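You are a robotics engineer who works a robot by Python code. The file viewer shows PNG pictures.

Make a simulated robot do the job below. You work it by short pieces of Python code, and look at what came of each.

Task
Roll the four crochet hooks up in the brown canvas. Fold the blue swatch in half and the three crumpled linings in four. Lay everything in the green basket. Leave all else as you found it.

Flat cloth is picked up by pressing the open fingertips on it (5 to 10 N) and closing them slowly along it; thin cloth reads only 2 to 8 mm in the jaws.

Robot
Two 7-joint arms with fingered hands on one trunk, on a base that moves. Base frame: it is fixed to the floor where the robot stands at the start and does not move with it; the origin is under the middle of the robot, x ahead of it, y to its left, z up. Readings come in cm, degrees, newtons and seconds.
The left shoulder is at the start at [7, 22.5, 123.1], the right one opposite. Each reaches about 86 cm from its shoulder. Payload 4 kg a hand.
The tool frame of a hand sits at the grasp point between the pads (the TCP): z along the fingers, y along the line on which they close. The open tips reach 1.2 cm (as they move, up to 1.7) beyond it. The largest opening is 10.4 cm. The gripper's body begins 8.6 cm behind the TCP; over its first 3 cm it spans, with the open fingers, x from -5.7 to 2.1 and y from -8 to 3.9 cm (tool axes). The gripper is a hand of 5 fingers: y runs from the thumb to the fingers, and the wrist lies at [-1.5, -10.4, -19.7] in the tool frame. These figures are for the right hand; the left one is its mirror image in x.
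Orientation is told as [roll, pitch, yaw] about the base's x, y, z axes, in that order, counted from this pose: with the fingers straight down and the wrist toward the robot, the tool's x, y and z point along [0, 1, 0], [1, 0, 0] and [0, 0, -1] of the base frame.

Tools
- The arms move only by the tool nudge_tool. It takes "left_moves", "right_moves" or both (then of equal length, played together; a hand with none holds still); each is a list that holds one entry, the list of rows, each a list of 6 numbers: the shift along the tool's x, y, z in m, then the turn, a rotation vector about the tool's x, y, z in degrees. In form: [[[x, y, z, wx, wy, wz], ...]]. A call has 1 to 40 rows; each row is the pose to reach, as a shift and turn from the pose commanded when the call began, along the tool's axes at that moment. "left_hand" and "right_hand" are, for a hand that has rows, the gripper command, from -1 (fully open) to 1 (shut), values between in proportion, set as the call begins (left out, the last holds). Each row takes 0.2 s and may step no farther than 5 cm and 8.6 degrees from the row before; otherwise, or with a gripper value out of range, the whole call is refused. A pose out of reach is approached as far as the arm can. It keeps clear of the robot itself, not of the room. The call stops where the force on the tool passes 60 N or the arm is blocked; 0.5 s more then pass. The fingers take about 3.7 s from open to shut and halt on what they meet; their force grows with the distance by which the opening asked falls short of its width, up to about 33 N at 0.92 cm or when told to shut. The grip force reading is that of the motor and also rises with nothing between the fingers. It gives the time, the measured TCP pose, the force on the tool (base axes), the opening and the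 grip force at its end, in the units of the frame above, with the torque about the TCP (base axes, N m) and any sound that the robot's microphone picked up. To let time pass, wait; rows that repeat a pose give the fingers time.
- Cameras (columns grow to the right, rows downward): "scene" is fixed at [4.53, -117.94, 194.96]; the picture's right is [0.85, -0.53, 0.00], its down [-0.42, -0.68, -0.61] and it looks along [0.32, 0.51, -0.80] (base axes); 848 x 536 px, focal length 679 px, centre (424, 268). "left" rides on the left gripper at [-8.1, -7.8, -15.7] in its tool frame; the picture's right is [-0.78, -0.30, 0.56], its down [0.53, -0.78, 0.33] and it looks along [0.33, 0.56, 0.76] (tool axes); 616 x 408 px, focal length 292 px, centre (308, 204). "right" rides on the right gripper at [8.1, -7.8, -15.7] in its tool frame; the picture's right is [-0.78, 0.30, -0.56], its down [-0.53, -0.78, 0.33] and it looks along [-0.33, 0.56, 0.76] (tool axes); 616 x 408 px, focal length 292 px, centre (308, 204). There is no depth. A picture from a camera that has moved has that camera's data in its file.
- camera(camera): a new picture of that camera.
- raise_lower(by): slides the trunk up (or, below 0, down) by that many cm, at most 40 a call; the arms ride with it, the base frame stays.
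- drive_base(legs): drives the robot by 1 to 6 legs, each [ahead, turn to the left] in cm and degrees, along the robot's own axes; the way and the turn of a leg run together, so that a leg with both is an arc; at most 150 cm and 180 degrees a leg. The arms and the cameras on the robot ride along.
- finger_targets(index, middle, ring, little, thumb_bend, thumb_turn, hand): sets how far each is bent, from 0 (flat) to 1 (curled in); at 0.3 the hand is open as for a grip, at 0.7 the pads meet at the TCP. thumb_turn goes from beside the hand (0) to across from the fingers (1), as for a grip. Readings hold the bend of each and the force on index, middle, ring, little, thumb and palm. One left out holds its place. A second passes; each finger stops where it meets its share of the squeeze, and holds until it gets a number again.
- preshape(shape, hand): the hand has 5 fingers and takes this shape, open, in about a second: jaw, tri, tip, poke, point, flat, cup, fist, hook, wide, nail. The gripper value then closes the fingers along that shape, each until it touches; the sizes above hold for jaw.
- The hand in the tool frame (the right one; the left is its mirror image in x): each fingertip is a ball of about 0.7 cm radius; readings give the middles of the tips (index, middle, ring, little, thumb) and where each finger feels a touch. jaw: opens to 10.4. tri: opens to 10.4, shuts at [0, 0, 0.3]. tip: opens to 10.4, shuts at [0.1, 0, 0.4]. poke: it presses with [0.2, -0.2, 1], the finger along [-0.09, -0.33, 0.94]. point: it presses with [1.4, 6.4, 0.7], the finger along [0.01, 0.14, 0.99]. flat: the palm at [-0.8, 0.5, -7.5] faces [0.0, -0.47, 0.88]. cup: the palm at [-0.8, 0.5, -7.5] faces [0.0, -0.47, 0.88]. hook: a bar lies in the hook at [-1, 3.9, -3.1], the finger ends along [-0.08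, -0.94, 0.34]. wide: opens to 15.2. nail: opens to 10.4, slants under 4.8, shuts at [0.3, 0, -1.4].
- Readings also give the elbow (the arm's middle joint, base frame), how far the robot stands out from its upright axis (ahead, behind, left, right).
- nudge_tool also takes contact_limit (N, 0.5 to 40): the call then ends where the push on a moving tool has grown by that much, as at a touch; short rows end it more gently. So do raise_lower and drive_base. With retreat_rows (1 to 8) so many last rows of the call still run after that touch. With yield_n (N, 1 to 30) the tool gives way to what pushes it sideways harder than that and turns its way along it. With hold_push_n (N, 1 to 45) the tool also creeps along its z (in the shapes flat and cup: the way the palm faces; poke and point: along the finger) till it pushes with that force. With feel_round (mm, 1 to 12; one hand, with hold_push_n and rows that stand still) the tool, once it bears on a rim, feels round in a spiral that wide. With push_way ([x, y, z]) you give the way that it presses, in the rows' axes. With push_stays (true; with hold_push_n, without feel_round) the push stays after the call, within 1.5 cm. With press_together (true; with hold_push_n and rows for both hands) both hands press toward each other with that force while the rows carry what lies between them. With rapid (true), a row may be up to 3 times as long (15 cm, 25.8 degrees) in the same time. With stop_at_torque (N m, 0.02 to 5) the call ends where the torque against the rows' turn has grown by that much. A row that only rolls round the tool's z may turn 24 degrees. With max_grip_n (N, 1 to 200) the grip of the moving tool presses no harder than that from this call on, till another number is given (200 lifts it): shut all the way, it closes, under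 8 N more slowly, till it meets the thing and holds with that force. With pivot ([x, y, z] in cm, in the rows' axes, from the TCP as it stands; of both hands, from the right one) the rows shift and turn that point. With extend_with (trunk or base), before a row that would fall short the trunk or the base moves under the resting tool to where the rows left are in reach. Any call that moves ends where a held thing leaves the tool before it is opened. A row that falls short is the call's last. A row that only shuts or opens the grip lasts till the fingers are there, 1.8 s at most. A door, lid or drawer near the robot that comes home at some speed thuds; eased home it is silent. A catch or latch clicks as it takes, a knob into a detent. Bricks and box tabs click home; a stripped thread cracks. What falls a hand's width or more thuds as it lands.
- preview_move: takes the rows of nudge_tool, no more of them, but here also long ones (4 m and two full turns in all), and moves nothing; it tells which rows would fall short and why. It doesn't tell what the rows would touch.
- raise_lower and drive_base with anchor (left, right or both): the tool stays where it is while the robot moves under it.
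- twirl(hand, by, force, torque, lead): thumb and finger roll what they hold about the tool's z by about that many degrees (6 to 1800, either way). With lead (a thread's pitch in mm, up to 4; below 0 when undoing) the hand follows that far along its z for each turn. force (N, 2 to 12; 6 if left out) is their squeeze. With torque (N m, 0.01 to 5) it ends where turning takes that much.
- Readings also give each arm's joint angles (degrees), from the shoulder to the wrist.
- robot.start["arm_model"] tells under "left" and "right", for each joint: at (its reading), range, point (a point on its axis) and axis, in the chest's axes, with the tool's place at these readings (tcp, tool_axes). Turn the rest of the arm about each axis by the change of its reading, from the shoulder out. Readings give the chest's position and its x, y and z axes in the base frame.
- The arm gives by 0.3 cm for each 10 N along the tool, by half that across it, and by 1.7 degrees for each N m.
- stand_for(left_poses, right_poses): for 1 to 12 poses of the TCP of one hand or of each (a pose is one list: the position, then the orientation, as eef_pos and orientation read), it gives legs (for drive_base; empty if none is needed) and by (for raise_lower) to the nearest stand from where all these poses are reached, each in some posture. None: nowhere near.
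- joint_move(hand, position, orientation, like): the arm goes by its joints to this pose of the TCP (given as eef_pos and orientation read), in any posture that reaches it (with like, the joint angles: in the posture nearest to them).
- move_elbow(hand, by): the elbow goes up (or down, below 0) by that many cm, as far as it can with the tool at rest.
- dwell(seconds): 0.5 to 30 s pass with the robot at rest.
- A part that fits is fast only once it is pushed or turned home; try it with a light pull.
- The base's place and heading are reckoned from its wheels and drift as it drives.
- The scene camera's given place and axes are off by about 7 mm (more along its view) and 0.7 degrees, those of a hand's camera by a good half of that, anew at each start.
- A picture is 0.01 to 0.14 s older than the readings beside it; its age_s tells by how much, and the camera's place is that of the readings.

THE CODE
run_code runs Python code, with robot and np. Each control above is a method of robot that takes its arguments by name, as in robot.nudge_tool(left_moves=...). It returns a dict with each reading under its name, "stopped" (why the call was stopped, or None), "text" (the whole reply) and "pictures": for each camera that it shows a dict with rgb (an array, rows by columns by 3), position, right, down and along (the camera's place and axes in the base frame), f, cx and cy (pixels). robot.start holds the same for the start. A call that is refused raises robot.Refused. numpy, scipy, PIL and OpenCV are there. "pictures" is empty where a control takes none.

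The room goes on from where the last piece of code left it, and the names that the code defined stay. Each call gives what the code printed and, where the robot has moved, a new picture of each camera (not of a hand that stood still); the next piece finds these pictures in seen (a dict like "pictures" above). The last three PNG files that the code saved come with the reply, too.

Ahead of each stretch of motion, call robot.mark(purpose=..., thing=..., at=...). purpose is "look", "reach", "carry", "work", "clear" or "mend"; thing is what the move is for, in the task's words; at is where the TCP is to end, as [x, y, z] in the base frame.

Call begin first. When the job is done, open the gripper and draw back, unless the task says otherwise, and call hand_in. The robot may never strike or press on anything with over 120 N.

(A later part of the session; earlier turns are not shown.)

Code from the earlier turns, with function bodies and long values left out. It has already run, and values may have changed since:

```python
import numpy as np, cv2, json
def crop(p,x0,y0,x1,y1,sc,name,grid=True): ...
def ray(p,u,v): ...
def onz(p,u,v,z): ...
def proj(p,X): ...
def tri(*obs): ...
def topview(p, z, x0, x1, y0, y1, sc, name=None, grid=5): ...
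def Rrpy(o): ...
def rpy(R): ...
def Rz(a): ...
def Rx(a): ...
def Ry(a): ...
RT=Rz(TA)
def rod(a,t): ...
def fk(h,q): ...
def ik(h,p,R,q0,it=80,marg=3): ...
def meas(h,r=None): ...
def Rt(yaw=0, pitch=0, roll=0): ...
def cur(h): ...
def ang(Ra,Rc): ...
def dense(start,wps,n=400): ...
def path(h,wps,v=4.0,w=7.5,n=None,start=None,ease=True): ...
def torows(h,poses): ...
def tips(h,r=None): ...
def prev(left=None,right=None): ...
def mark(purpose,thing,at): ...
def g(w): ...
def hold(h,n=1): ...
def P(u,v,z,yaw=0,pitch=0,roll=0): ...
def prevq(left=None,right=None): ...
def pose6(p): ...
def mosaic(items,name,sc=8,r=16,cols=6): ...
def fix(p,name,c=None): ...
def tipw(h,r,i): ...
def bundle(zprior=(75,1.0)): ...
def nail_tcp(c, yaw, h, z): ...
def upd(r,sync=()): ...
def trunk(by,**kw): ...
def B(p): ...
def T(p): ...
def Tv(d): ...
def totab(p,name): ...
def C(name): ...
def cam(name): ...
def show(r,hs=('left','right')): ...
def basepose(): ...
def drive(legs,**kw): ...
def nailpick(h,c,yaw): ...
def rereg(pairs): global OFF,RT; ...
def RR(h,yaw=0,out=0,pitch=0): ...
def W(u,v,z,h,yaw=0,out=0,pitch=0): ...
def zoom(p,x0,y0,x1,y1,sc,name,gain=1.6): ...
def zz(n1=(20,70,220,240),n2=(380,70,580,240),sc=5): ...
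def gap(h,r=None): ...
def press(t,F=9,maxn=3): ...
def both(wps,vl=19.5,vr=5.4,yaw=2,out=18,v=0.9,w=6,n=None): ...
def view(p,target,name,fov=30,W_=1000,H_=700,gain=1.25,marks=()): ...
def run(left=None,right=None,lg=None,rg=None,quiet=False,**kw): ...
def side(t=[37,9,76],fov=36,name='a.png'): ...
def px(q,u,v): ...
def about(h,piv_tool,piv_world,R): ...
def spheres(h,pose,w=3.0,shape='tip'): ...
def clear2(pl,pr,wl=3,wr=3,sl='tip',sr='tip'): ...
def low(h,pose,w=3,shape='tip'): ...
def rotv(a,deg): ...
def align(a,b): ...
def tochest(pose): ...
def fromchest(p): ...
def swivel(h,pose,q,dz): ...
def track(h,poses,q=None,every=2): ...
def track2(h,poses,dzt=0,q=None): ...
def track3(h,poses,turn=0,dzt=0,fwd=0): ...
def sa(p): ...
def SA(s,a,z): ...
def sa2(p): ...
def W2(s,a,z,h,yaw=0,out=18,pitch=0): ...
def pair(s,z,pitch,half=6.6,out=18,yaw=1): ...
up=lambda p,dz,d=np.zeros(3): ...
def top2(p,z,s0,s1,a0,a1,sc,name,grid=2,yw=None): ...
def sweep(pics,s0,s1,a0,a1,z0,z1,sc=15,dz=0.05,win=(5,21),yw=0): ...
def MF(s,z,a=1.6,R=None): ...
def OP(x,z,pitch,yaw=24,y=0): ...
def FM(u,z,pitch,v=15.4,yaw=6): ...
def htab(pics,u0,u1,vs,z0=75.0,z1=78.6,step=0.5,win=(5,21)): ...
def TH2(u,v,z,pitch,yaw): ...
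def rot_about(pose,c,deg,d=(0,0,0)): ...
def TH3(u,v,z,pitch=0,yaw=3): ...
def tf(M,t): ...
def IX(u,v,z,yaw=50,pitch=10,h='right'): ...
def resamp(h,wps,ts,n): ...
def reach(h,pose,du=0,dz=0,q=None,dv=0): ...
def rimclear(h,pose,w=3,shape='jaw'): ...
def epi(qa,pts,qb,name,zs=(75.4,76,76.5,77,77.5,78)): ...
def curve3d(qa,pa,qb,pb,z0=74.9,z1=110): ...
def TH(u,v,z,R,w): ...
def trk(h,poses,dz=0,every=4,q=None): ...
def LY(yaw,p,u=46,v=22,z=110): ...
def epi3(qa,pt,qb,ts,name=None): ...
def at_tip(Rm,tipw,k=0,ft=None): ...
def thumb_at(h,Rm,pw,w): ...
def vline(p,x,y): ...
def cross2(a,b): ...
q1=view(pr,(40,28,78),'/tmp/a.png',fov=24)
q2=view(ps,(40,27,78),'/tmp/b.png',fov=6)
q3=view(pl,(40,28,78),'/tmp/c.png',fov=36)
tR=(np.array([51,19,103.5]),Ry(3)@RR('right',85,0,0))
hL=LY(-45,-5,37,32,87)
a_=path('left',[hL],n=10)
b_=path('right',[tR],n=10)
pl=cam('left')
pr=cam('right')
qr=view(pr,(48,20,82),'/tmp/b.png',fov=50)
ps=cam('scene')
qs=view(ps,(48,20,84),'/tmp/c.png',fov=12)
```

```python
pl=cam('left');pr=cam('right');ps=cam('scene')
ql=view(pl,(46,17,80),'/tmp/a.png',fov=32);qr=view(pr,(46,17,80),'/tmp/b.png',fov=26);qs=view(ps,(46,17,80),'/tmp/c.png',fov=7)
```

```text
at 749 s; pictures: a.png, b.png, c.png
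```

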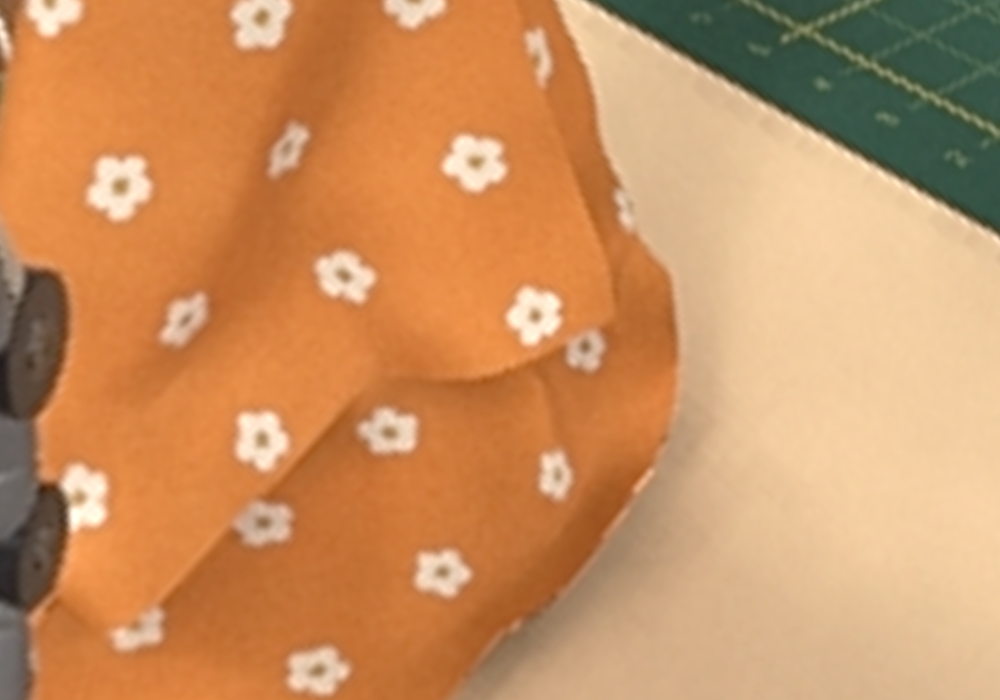

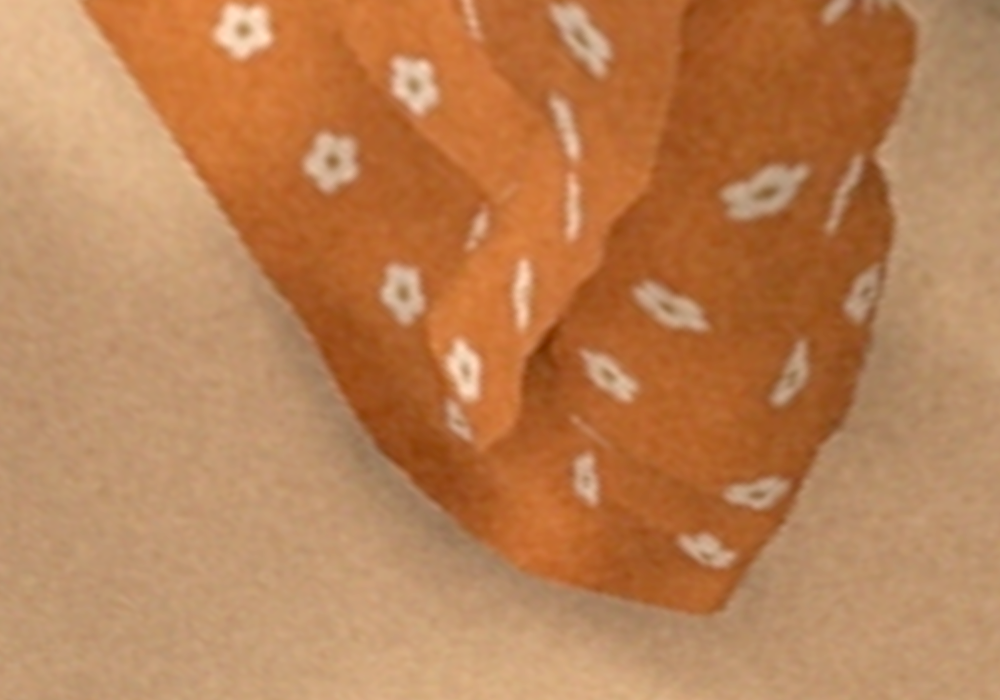

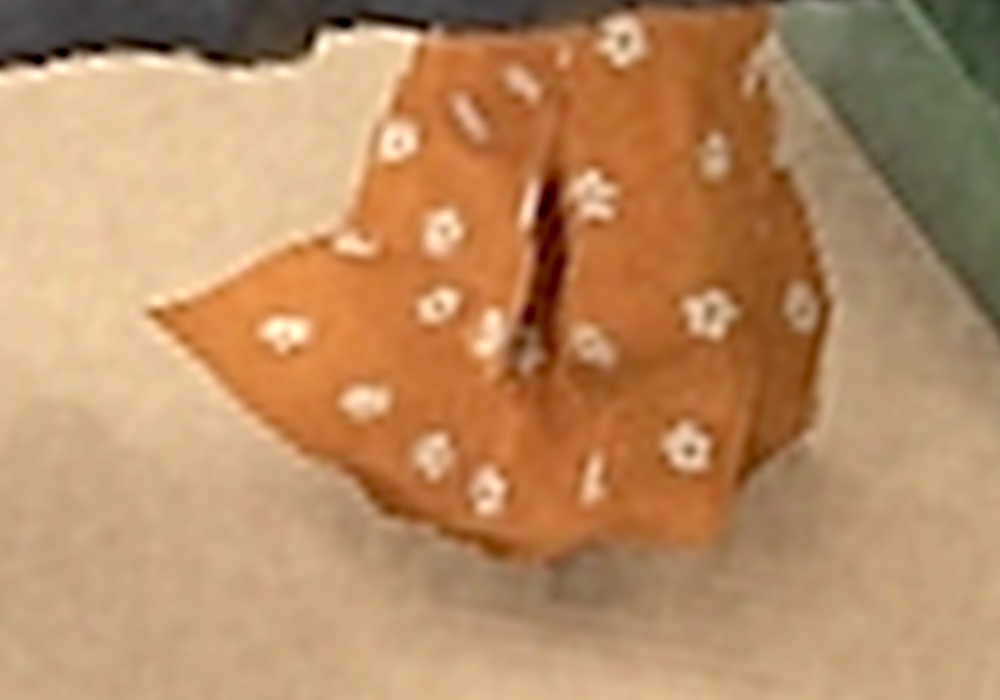

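```python
for k,(a,b) in {'Btip':((611,318),(483,449)),'fB':((535,315),(463,368)),'fB2':((475,162),(522,293)),'f3':((262,439),(414,84)),'edge':((440,378),(430,325)),'kink':((380,372),(497,200)),'m1':((441,573),(402,293)),'m2':((317,670),(331,161)),'m3':((554,475),(459,418)),'m4':((586,349),(585,479)),'m5':((626,208),(706,548))}.items(): print(k,tri((ql,*a),(qr,*b)))
print('scene');
for k,(b,c) in {'Btip':((483,449),(505,377)),'fB':((463,368),(488,333)),'b1':((608,375),(590,345)),'b2':((670,305),(594,195)),'m5':((706,548),(688,447)),'m6':((757,493),(710,313)),'Dq':((717,610),(718,545)),'m4':((585,479),(594,478))}.items(): print(k,tri((qr,*b),(qs,*c)))
```

```text
Btip (array([44.89, 15.32, 80.73]), [0.13, 0.13])
fB (array([45.2 , 16.8 , 81.29]), [0.02, 0.02])
fB2 (array([46.48, 17.21, 84.2 ]), [0.0, 0.0])
f3 (array([46.5 , 22.11, 80.09]), [0.03, 0.03])
edge (array([45.34, 18.28, 80.29]), [0.51, 0.51])
kink (array([46.93, 19.4 , 80.07]), [0.18, 0.18])
m1 (array([44.87, 19.31, 76.12]), [0.01, 0.01])
m2 (array([44.62, 22.44, 75.65]), [0.02, 0.02])
m3 (array([44.89, 16.45, 77.16]), [0.01, 0.01])
m4 (array([46.57, 14.32, 78.33]), [0.0, 0.0])
m5 (array([47.9 , 12.23, 80.32]), [0.02, 0.02])
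scene
Btip (array([45.14, 15.34, 80.68]), [0.18, 0.18])
fB (array([45.39, 16.78, 80.85]), [0.18, 0.18])
b1 (array([47.61, 15.73, 80.49]), [0.05, 0.05])
b2 (array([48.3 , 16.18, 84.28]), [0.31, 0.31])
m5 (array([48.16, 12.16, 79.86]), [0.21, 0.21])
m6 (array([48.95, 12.67, 83.06]), [0.18, 0.18])
Dq (array([48.2 , 10.96, 77.86]), [0.35, 0.35])
m4 (array([46.81, 14.25, 77.94]), [0.23, 0.23])
at 749 s; pictures: none, as the robot has not moved
```

```python
tR=W(48,15,112,'right',80,0,0)
w_=path('right',[tR],v=1.8);trk('right',w_)
mark('mend','orange lining',tR[0])
r=run(right=w_+[tR]*8)
pl=cam('left');ql=view(pl,(48,15,90),'/tmp/a.png',fov=65)
pr=cam('right');qr=view(pr,(48,15,86),'/tmp/b.png',fov=45)
ps=cam('scene');qs=view(ps,(48,15,86),'/tmp/c.png',fov=13)
```

```text
0 [ 87  20 -85  90 100 -59 -16] err 0.0 elb(chest) [ 39. -32.  -1.] wr [51. -4.  1.]
4 [ 93  26 -83  99 100 -61  -8] err 0.0 elb(chest) [ 37. -35.   2.] wr [48. -6.  6.]
7 [ 96  29 -82 102 100 -63  -4] err 0.0 elb(chest) [ 37. -37.   4.] wr [47. -8.  9.]
t 752.1 stopped: None chest z 122.94
  right uvz [ 48.02  15.02 111.89] rpy [ 0.1  0.  79.9] F [-0.8  0.4 -0.6] w 0.0 gf 19.5 ff [0.1, 0.0, 0.1, 0.0, 0.0, 0.1]
    idx [ 47.39  15.45 111.47] thb [ 47.59  14.06 111.48] mid [ 49.1  14.8 111.6] q [96, 29, -82, 102, 100, -62, -4] elb [ 39. -25. 126.]
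  | stops so far: 1
at 752 s; pictures: scene, right, a.png, b.png, c.png
```

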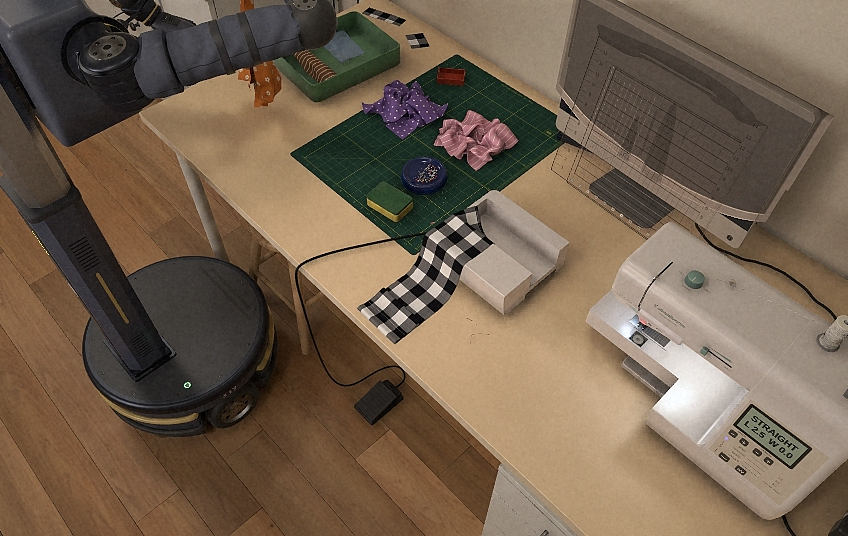

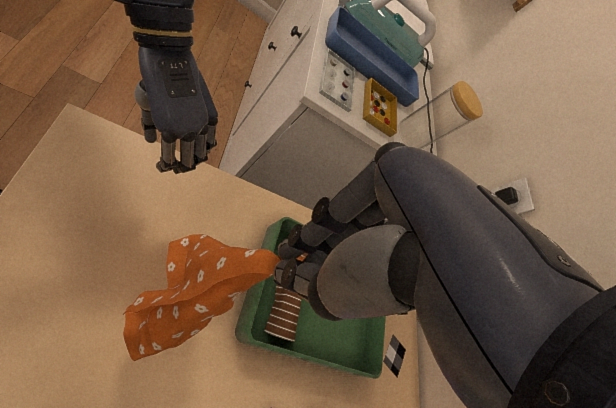

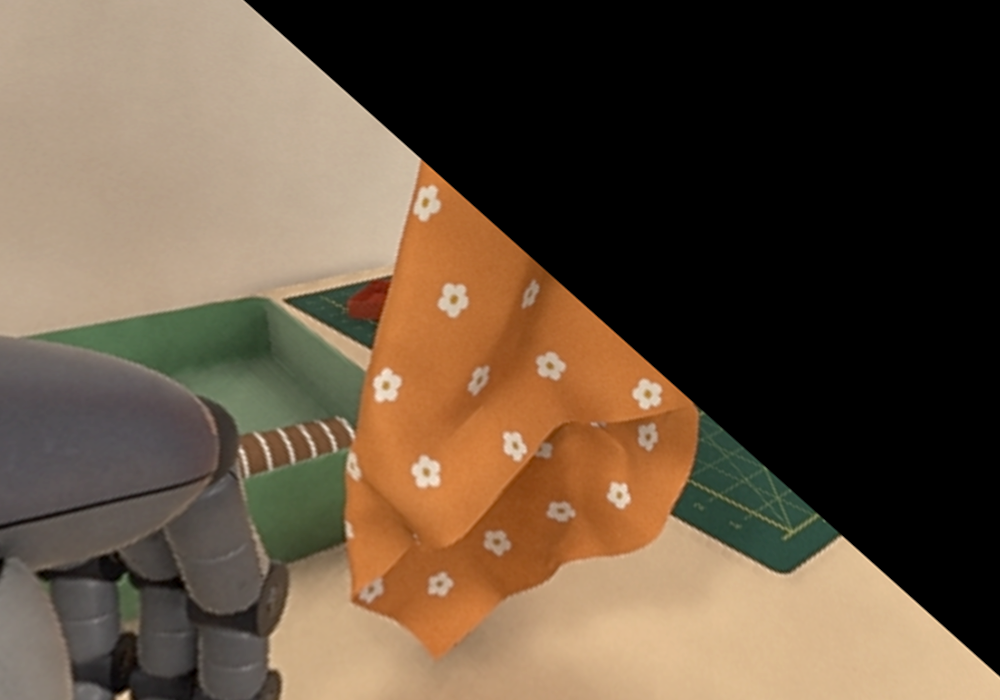

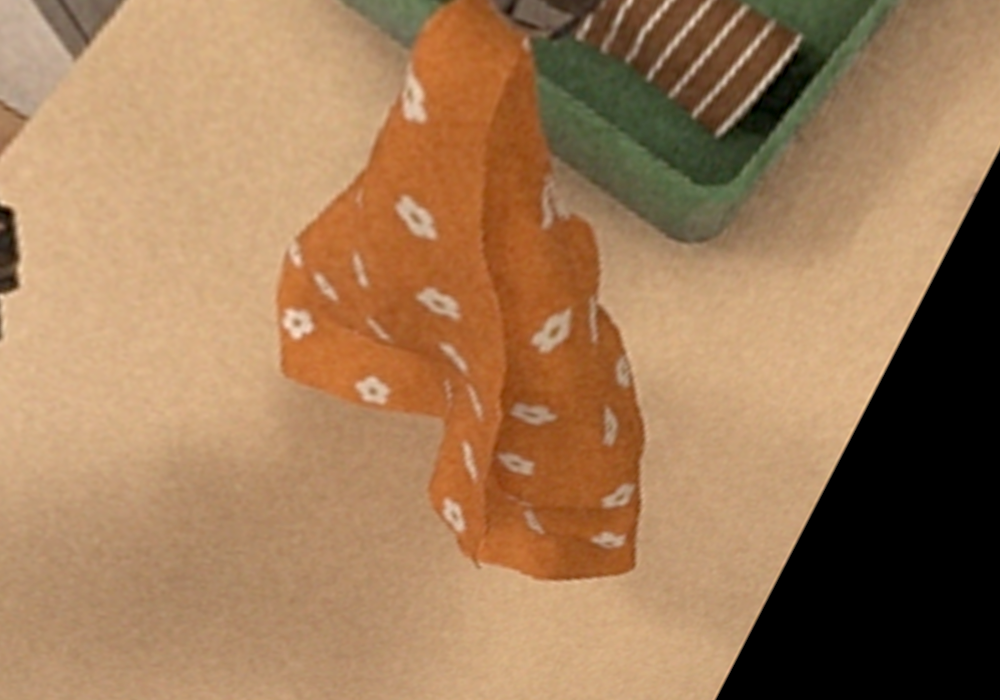

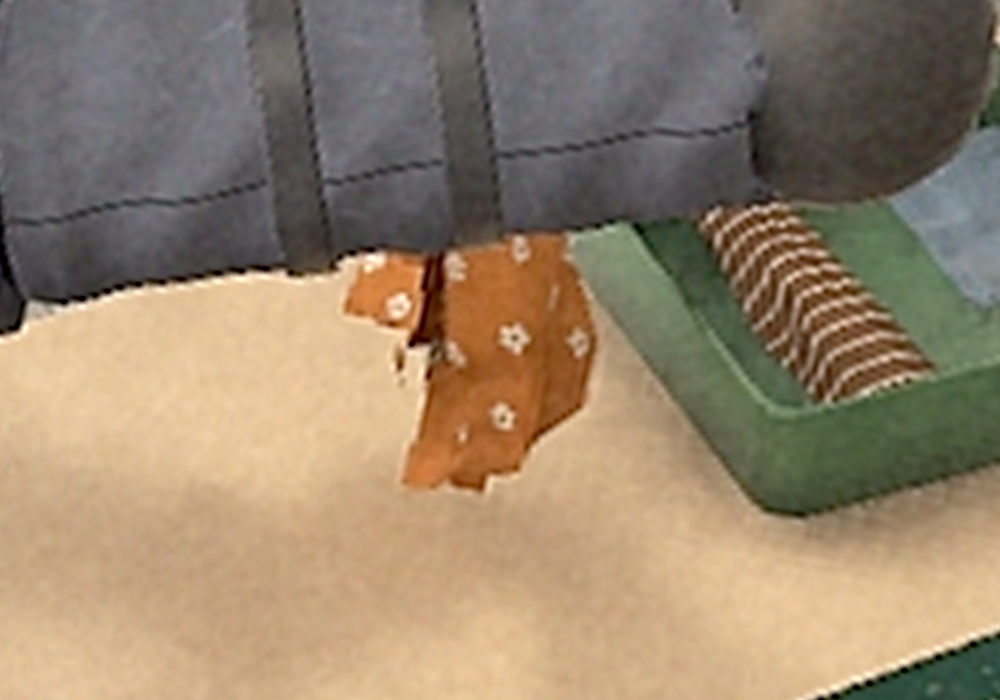

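```python
print(tri((qr,478,565),(qs,410,345)),tri((qr,454,515),(qs,398,305),(ql,647,394)),tri((qr,634,570),(qs,522,468)))
def frame(z,y):
    z=np.array(z,float);z/=np.linalg.norm(z);y=np.array(y,float);y-=z*(y@z);y/=np.linalg.norm(y);return np.c_[np.cross(y,z),y,z]
tR=W(51,13,111,'right',-5,0,8)
w_=path('right',[tR],v=2,w=6);trk('right',w_)
hL=(np.array([41,22,90.]),frame((0.68,0,-0.73),(0,-1,0)))
a_=path('left',[hL],n=len(w_));trk('left',a_)
print(min(clear2(x,y,3,0,'jaw','jaw')[0] for x,y in zip(a_,w_)))
```

```text
(array([41.56, 10.97, 91.03]), [0.37, 0.37]) (array([42.17, 13.05, 90.44]), [0.45, 0.87, 0.71]) (array([44.54,  6.9 , 86.57]), [0.35, 0.35])
0 [ 96  29 -82 103  99 -62  -2] err 0.0 elb(chest) [ 37. -37.   4.] wr [46. -8.  9.]
4 [101  29 -87 107  88 -63  27] err 0.0 elb(chest) [ 36. -37.   6.] wr [44. -7.  9.]
8 [105  26 -91 108  79 -70  54] err 0.0 elb(chest) [ 37. -35.   8.] wr [42. -5.  9.]
12 [108  21 -94 106  77 -80  77] err 0.0 elb(chest) [ 37. -32.  10.] wr [42. -2.  9.]
16 [109  17 -95 102  79 -88  92] err 0.0 elb(chest) [ 37. -30.  10.] wr [43.  0.  9.]
0 [ 49  77 -86 133  39 -31  26] err 0.0 elb(chest) [14. 54. -6.] wr [ 30.  30. -17.]
4 [ 49  73 -86 135  29 -34  21] err 0.0 elb(chest) [16. 54. -7.] wr [ 29.  27. -17.]
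8 [ 49  69 -87 136  21 -36  13] err 0.0 elb(chest) [18. 53. -9.] wr [ 29.  25. -17.]
12 [ 51  64 -89 137  14 -37   4] err 0.0 elb(chest) [ 20.  51. -10.] wr [ 28.  22. -17.]
16 [ 52  61 -92 136  11 -37  -4] err 0.0 elb(chest) [ 21.  50. -11.] wr [ 28.  21. -17.]
15.7
at 752 s; pictures: none, as the robot has not moved
```

```python
hL=(np.array([39.5,21,93.]),frame((0.62,0,-0.78),(0,-1,0)))
a_=path('left',[hL],n=len(w_));trk('left',a_,every=99)
mark('mend','orange lining',hL[0])
r=run(left=a_+[hL]*4,right=w_+[tR]*4)
pl=cam('left');ql=view(pl,(47,18,89),'/tmp/a.png',fov=50)
pr=cam('right');qr=view(pr,(47,18,89),'/tmp/b.png',fov=32)
ps=cam('scene');qs=view(ps,(48,16,88),'/tmp/c.png',fov=10)
```

```text
0 [ 49  77 -86 133  39 -31  25] err 0.0 elb(chest) [14. 54. -6.] wr [ 30.  30. -17.]
16 [ 58  60 -91 141  23 -43  -6] err 0.0 elb(chest) [ 22.  50. -10.] wr [ 28.  20. -14.]
t 756.6 stopped: None chest z 122.87
  left uvz [39.49 20.93 93.01] rpy [ 38.7   0.1 -89.8] F [0.3 1.7 0.4] w 3.06 gf 0.2 ff [0.1, 0.1, 0.0, 0.0, 0.0, 0.0]
    idx [39.25 18.76 92.31] thb [39.62 23.2  92.74] mid [40.5 18.8 93.4] q [58, 60, -91, 141, 22, -43, -5] elb [ 22.  61. 113.]
  right uvz [ 51.03  12.94 110.95] rpy [-0.9  8.1 -5.2] F [-0.9 -1.3  1.2] w 0.0 gf 20.2 ff [0.0, 0.0, 0.0, 0.0, 0.0, 0.1]
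    idx [ 51.23  13.67 110.48] thb [ 49.95  13.17 110.71] mid [ 51.   11.7 110.5] q [110, 17, -96, 102, 80, -87, 92] elb [ 39. -18. 134.]
  | stops so far: 1
at 757 s; pictures: scene, right, left, a.png, b.png, c.png
```

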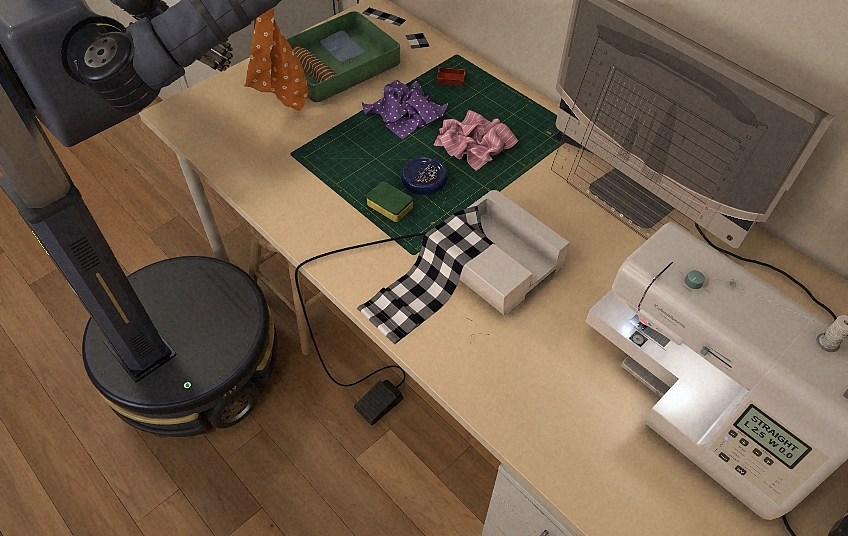

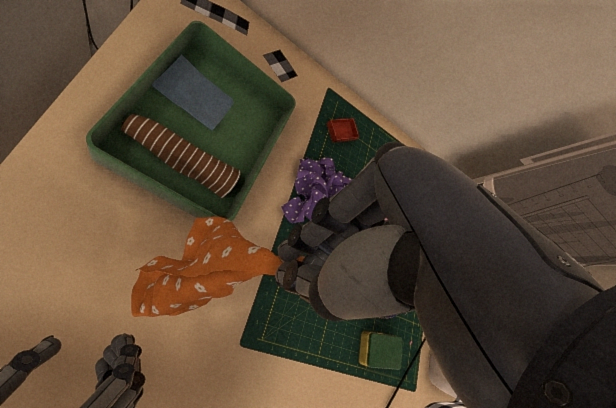

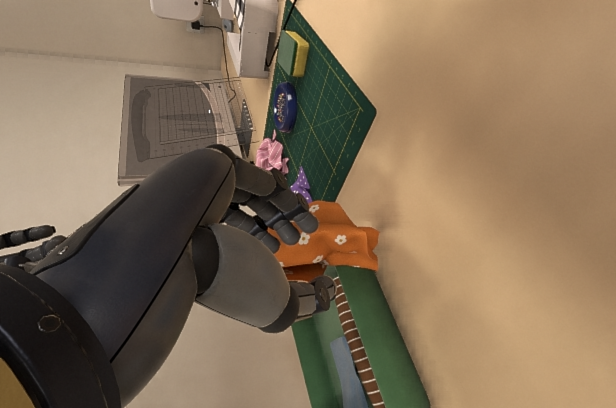

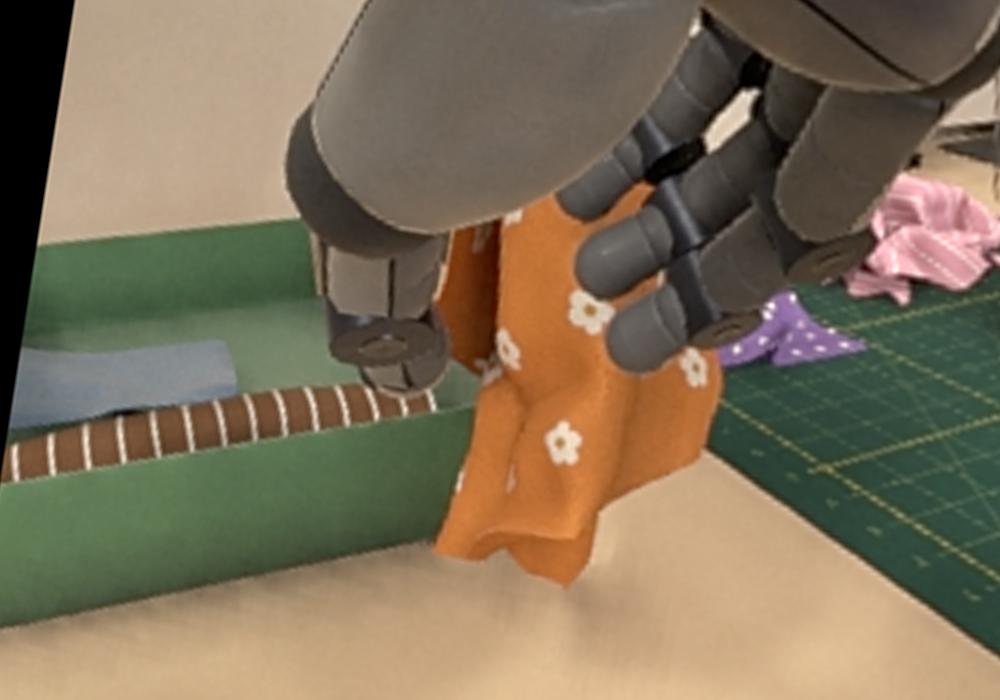

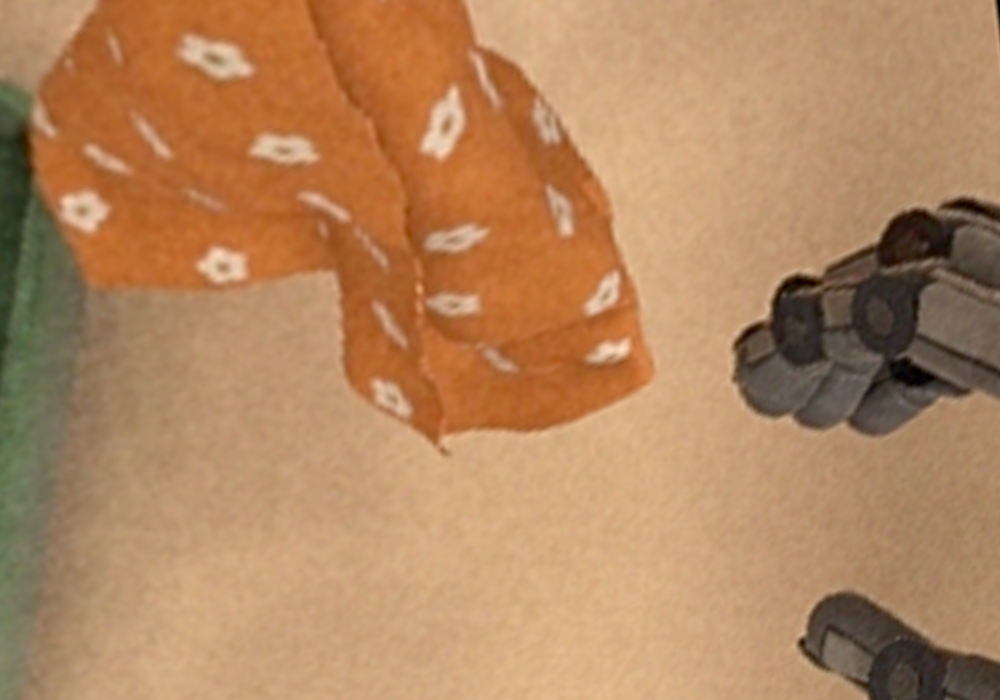

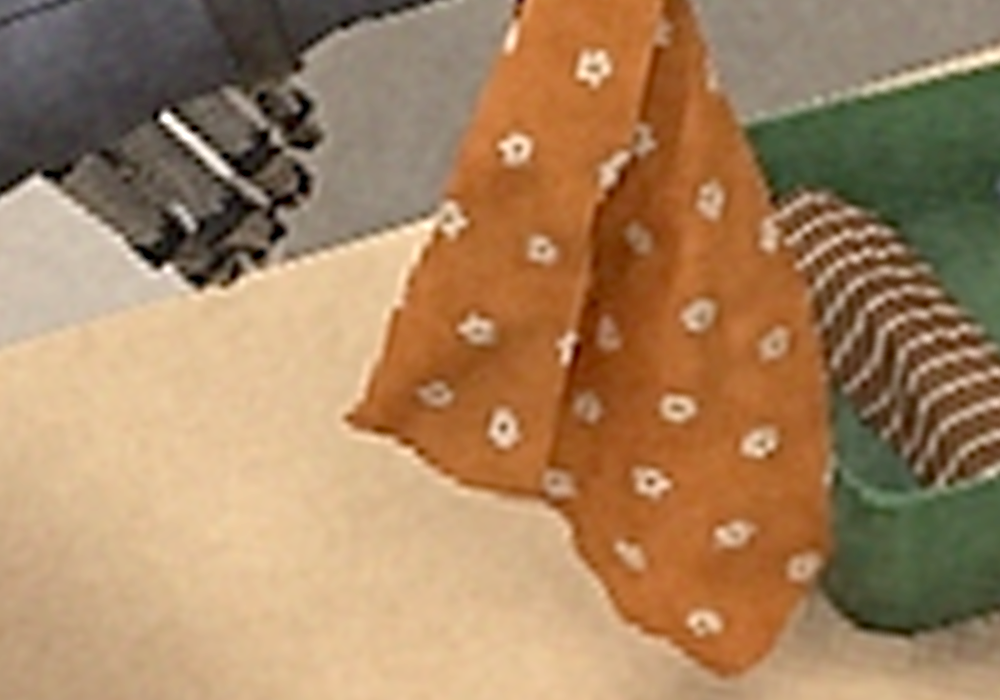

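```python
def onsph(p,x,y,c,R):
    o,d=ray(p,x,y);d=d/np.linalg.norm(d);b=d@(np.array(c)-o);t=b+np.sqrt(b*b-(np.sum((o-c)**2)-R*R));return o+d*t
Ac=cur('right')[0]
for R_ in (22.3,23,23.7):
    X=onsph(qr,446,455,Ac,R_);print(X.round(1),proj(ql,X).round(0),proj(qs,X).round(0))
print('fB',onsph(qr,391,397,Ac,22.3).round(1),'fB2',onsph(qr,390,325,Ac,19.2).round(1),'edge',onsph(qr,418,290,Ac,17).round(1),onsph(qr,430,370,Ac,20).round(1))
print('Dq',tri((qr,653,375),(qs,348,420)),'m5',tri((qr,608,351),(qs,434,393),(ql,563,442)),'m6',tri((qr,603,293),(qs,477,328),(ql,592,311)))
print('b1',tri((qr,453,304),(ql,507,350)),'b2',tri((qr,455,239),(ql,513,214)))
```

```text
[48.  20.4 90.2] [400. 309.] [439. 225.]
[48.  20.4 89.4] [401. 336.] [439. 244.]
[48.  20.4 88.7] [402. 362.] [440. 263.]
fB [49.2 19.2 89.7] fB2 [49.2 17.9 92.5] edge [48.6 17.5 94.8] [48.3 18.7 92. ]
Dq (array([43.43, 18.01, 85.4 ]), [0.09, 0.09]) m5 (array([45.26, 17.09, 86.72]), [0.93, 0.85, 0.21]) m6 (array([45.91, 15.97, 89.87]), [1.24, 1.16, 0.26])
b1 (array([48.16, 17.13, 88.4 ]), [0.12, 0.12]) b2 (array([48.23, 16.54, 92.22]), [0.48, 0.48])
at 757 s; pictures: none, as the robot has not moved
```

```python
Rg=frame((0.74,-0.03,-0.67),(-0.25,-0.95,-0.2));pg=np.array([49.3,19.5,90.6])
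pre=(pg-Rg[:,2]*3.5,Rg)
w_=path('left',[pre],v=1.8,w=6);trk('left',w_+[(pg,Rg)])
mark('mend','orange lining',pg)
r=run(left=w_+[pre]*2,lg=g(2.8))
pl=cam('left');ql=view(pl,(48,19,90),'/tmp/a.png',fov=35)
pr=cam('right');qr=view(pr,(48,19,90),'/tmp/b.png',fov=24)
ps=cam('scene');qs=view(ps,(48,18,90),'/tmp/c.png',fov=7)
```

```text
0 [ 60  60 -92 140  24 -43  -7] err 0.0 elb(chest) [23. 50. -9.] wr [ 29.  20. -13.]
4 [ 70  54 -97 131  34 -39 -25] err 0.0 elb(chest) [27. 48. -7.] wr [ 34.  18. -13.]
7 [  72   49 -100  121   37  -33  -32] err 0.0 elb(chest) [29. 46. -8.] wr [ 38.  18. -16.]
t 758.6 stopped: None chest z 122.87
  left uvz [46.74 19.57 92.96] rpy [  46.7   12.6 -103.5] F [0.8 1.9 0.6] w 2.82 gf 0.1 ff [0.0, 0.0, 0.0, 0.0, 0.0, 0.0]
    idx [46.16 17.8  91.87] thb [47.46 21.64 93.19] mid [47.2 17.3 93.1] q [72, 52, -98, 128, 36, -38, -30] elb [ 27.  59. 116.]
  | stops so far: 1
at 760 s; pictures: scene, left, a.png, b.png, c.png
```

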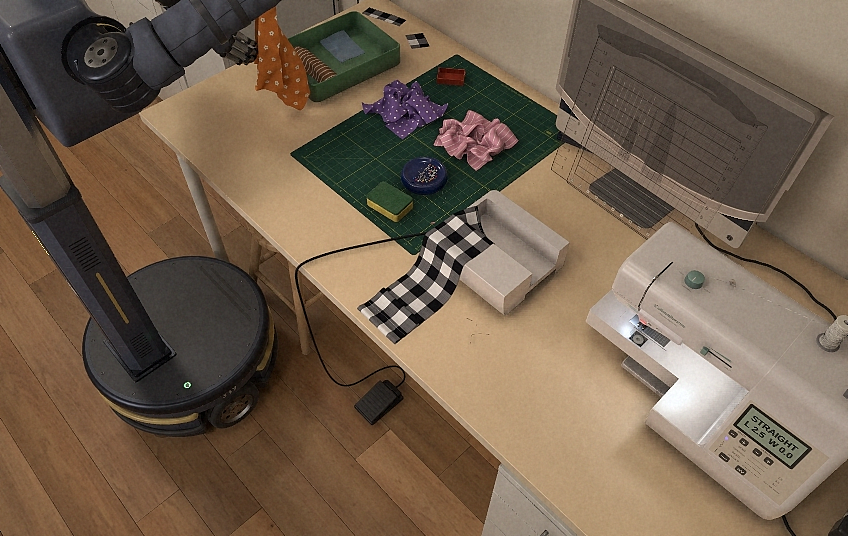

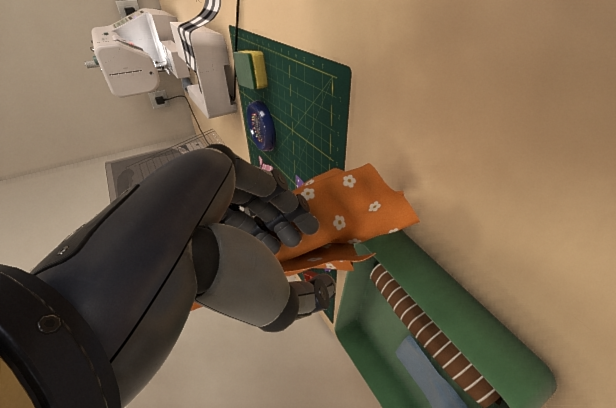

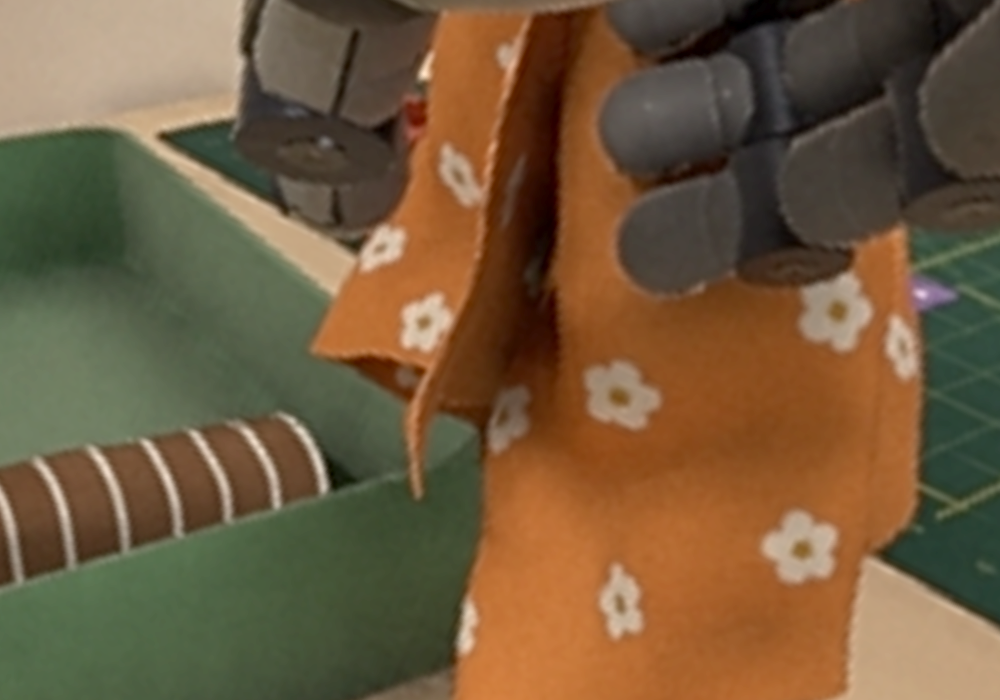

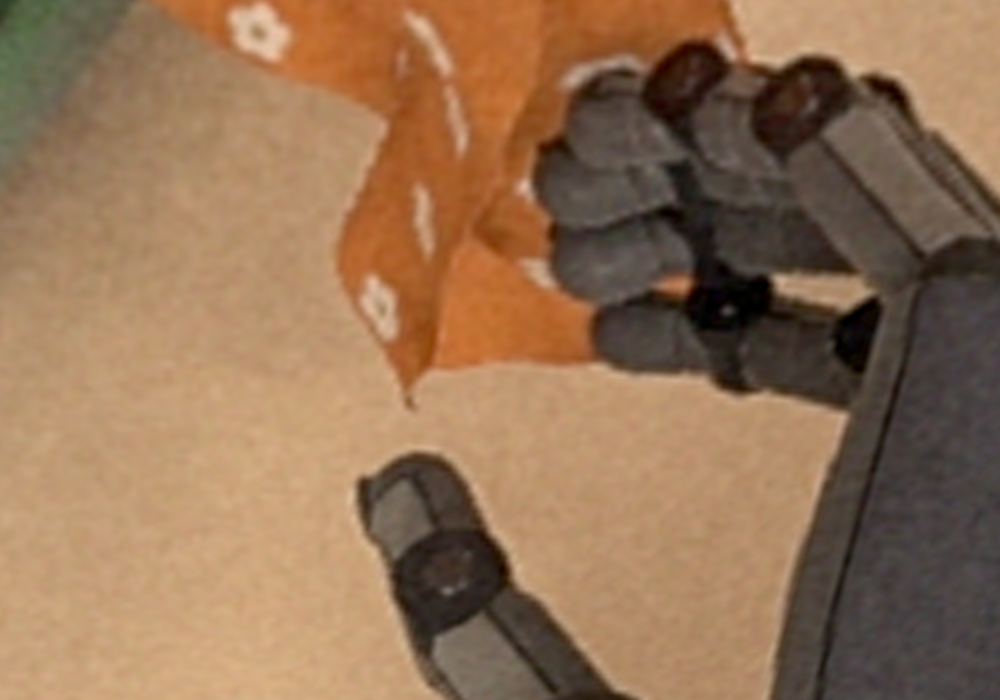

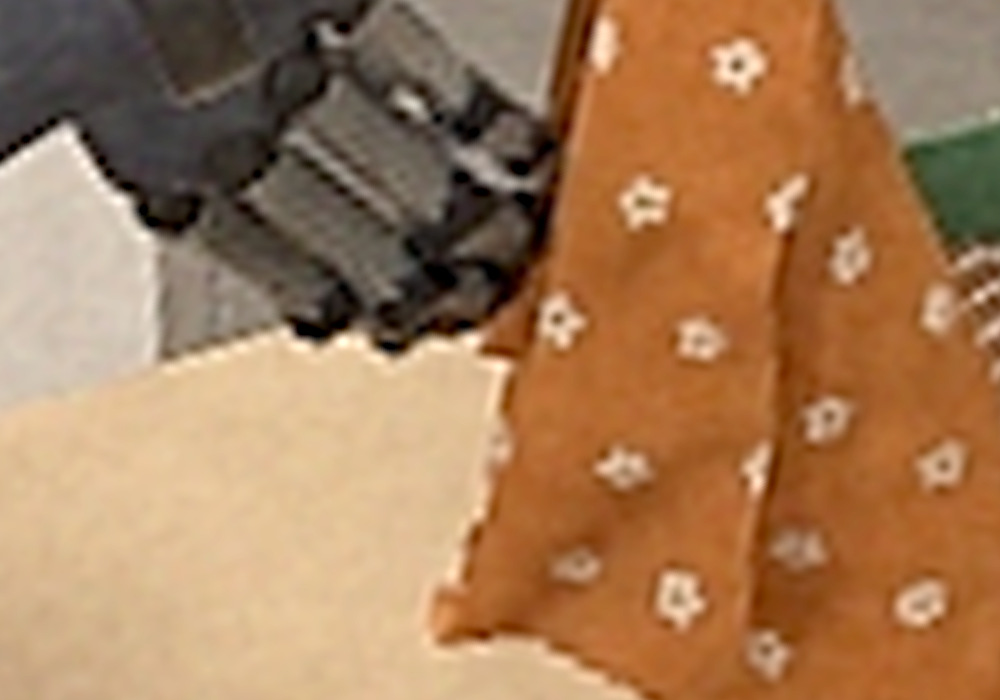

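```python
print(tri((ql,418,497),(qr,411,408)),tri((ql,418,497),(qr,411,408),(qs,480,350)))
E=curve3d(ql,[(412,410),(445,340),(480,260),(495,140),(525,15)],qr,[(411,408),(435,360),(445,280),(470,230),(505,170),(540,60),(545,0)])
c0=cur('left')
for X,e in E: print(X,e,'tool',((X-c0[0])@c0[1]).round(1))
X=tri((ql,418,497),(qr,411,408))[0];print('tip tool',((X-c0[0])@c0[1]).round(1))
print('fB',onsph(qr,378,305,X,1.65).round(1))
print('body',tri((ql,620,397),(qr,540,272)),tri((ql,801,548),(qs,577,567)),tri((ql,835,313),(qs,623,467)))
```

```text
(array([48.67, 20.26, 87.79]), [0.27, 0.27]) (array([48.61, 20.36, 88.08]), [0.38, 0.22, 0.21])
[48.8  19.93 89.01] [0.01, 0.01] tool [-1.6  0.   4.2]
[48.97 19.27 89.84] [0.01, 0.01] tool [-0.7  0.5  3.8]
[49.28 18.46 90.74] [0.0, 0.0] tool [0.4 1.  3.4]
[49.19 18.27 92.49] [0.0, 0.0] tool [1.7 0.8 2.2]
[49.11 17.85 94.16] [0.01, 0.01] tool [2.9 0.8 1. ]
tip tool [-2.6  0.   4.9]
code287:2: RuntimeWarning: invalid value encountered in sqrt
  o,d=ray(p,x,y);d=d/np.linalg.norm(d);b=d@(np.array(c)-o);t=b+np.sqrt(b*b-(np.sum((o-c)**2)-R*R));return o+d*t
fB [nan nan nan]
body (array([47.99, 17.28, 88.78]), [0.29, 0.29]) (array([47.49, 14.07, 86.03]), [0.72, 0.72]) (array([48.19, 12.92, 89.42]), [0.56, 0.56])
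at 760 s; pictures: none, as the robot has not moved
```

```python
tg=(c0[0]+c0[1]@np.array([-0.7,0.7,4.9]),c0[1]);mid=(c0[0]+c0[1]@np.array([-0.6,0.5,1.8]),c0[1])
mark('mend','orange lining',tg[0])
r=run(left=path('left',[mid,tg],v=1.0),quiet=True)
pl=cam('left');view(pl,tg[0],'/tmp/a.png',fov=35)
pr=cam('right');view(pr,tg[0],'/tmp/b.png',fov=24)
print(tg[0])
```

```text
[49.73346487 19.01460395 89.01365235]
at 762 s; pictures: scene, left, a.png, b.png
```

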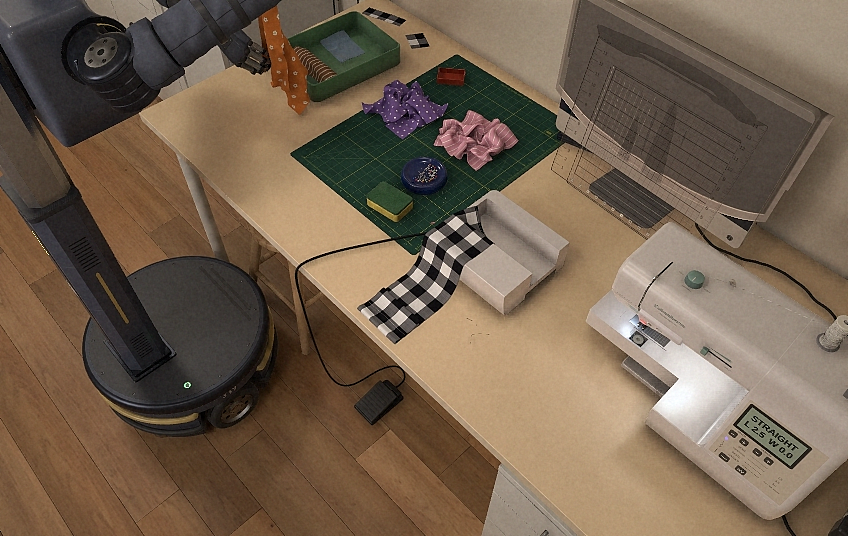

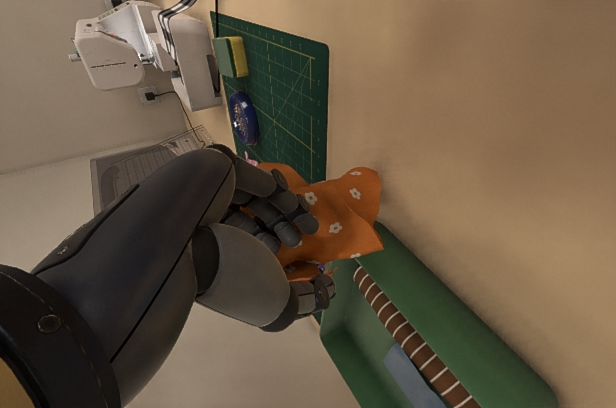

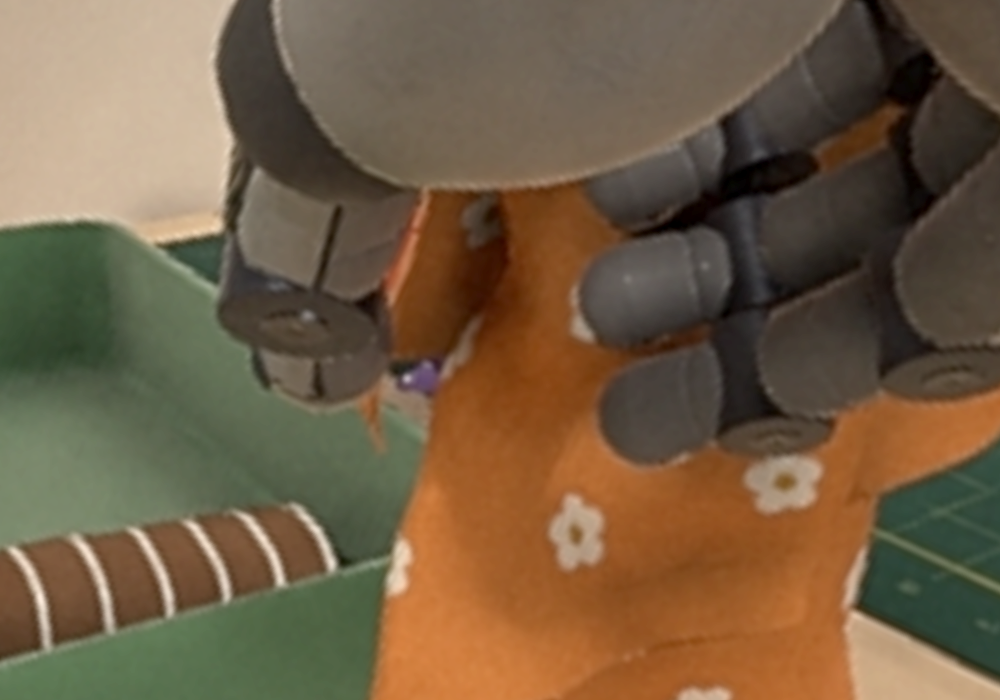

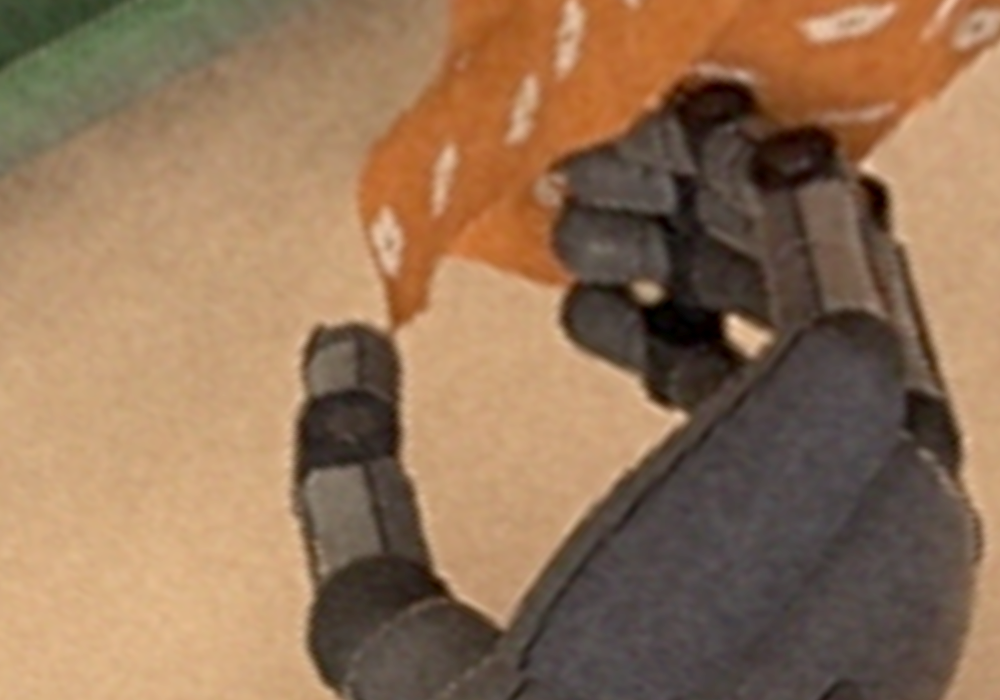

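```python
ql=view(pl,tg[0],None,fov=35);qr=view(pr,tg[0],None,fov=24);c0=meas('left');c0=(T(c0[0]),RT.T@c0[1])
X,e=tri((ql,382,452),(qr,395,328));print(X,e,((X-c0[0])@c0[1]).round(1))
for X,e in curve3d(ql,[(392,305),(410,245),(425,195)],qr,[(395,328),(428,305),(440,260),(480,210),(560,150),(660,100)]): print(X,e,((X-c0[0])@c0[1]).round(1))
```

```text
[51.04 20.09 87.49] [0.15, 0.15] [-0.6 -1.   2. ]
[50.93 19.79 89.4 ] [0.0, 0.0] [ 0.8 -1.1  0.6]
[51.01 19.46 90.09] [0.0, 0.0] [ 1.4 -0.9  0.2]
[51.31 19.05 90.59] [0.0, 0.0] [ 2.1 -0.7  0.1]
at 762 s; pictures: none, as the robot has not moved
```

```python
c0=cur('left');tg=(c0[0]+c0[1]@np.array([1.1,-0.8,1.9]),c0[1]);mid=(c0[0]+c0[1]@np.array([0.4,-0.7,0.6]),c0[1])
r=run(left=path('left',[mid,tg],n=4),quiet=True)
pl=cam('left');ql=view(pl,tg[0],'/tmp/a.png',fov=35)
pr=cam('right');qr=view(pr,tg[0],'/tmp/b.png',fov=24)
```

```text
at 764 s; pictures: scene, left, a.png, b.png
```

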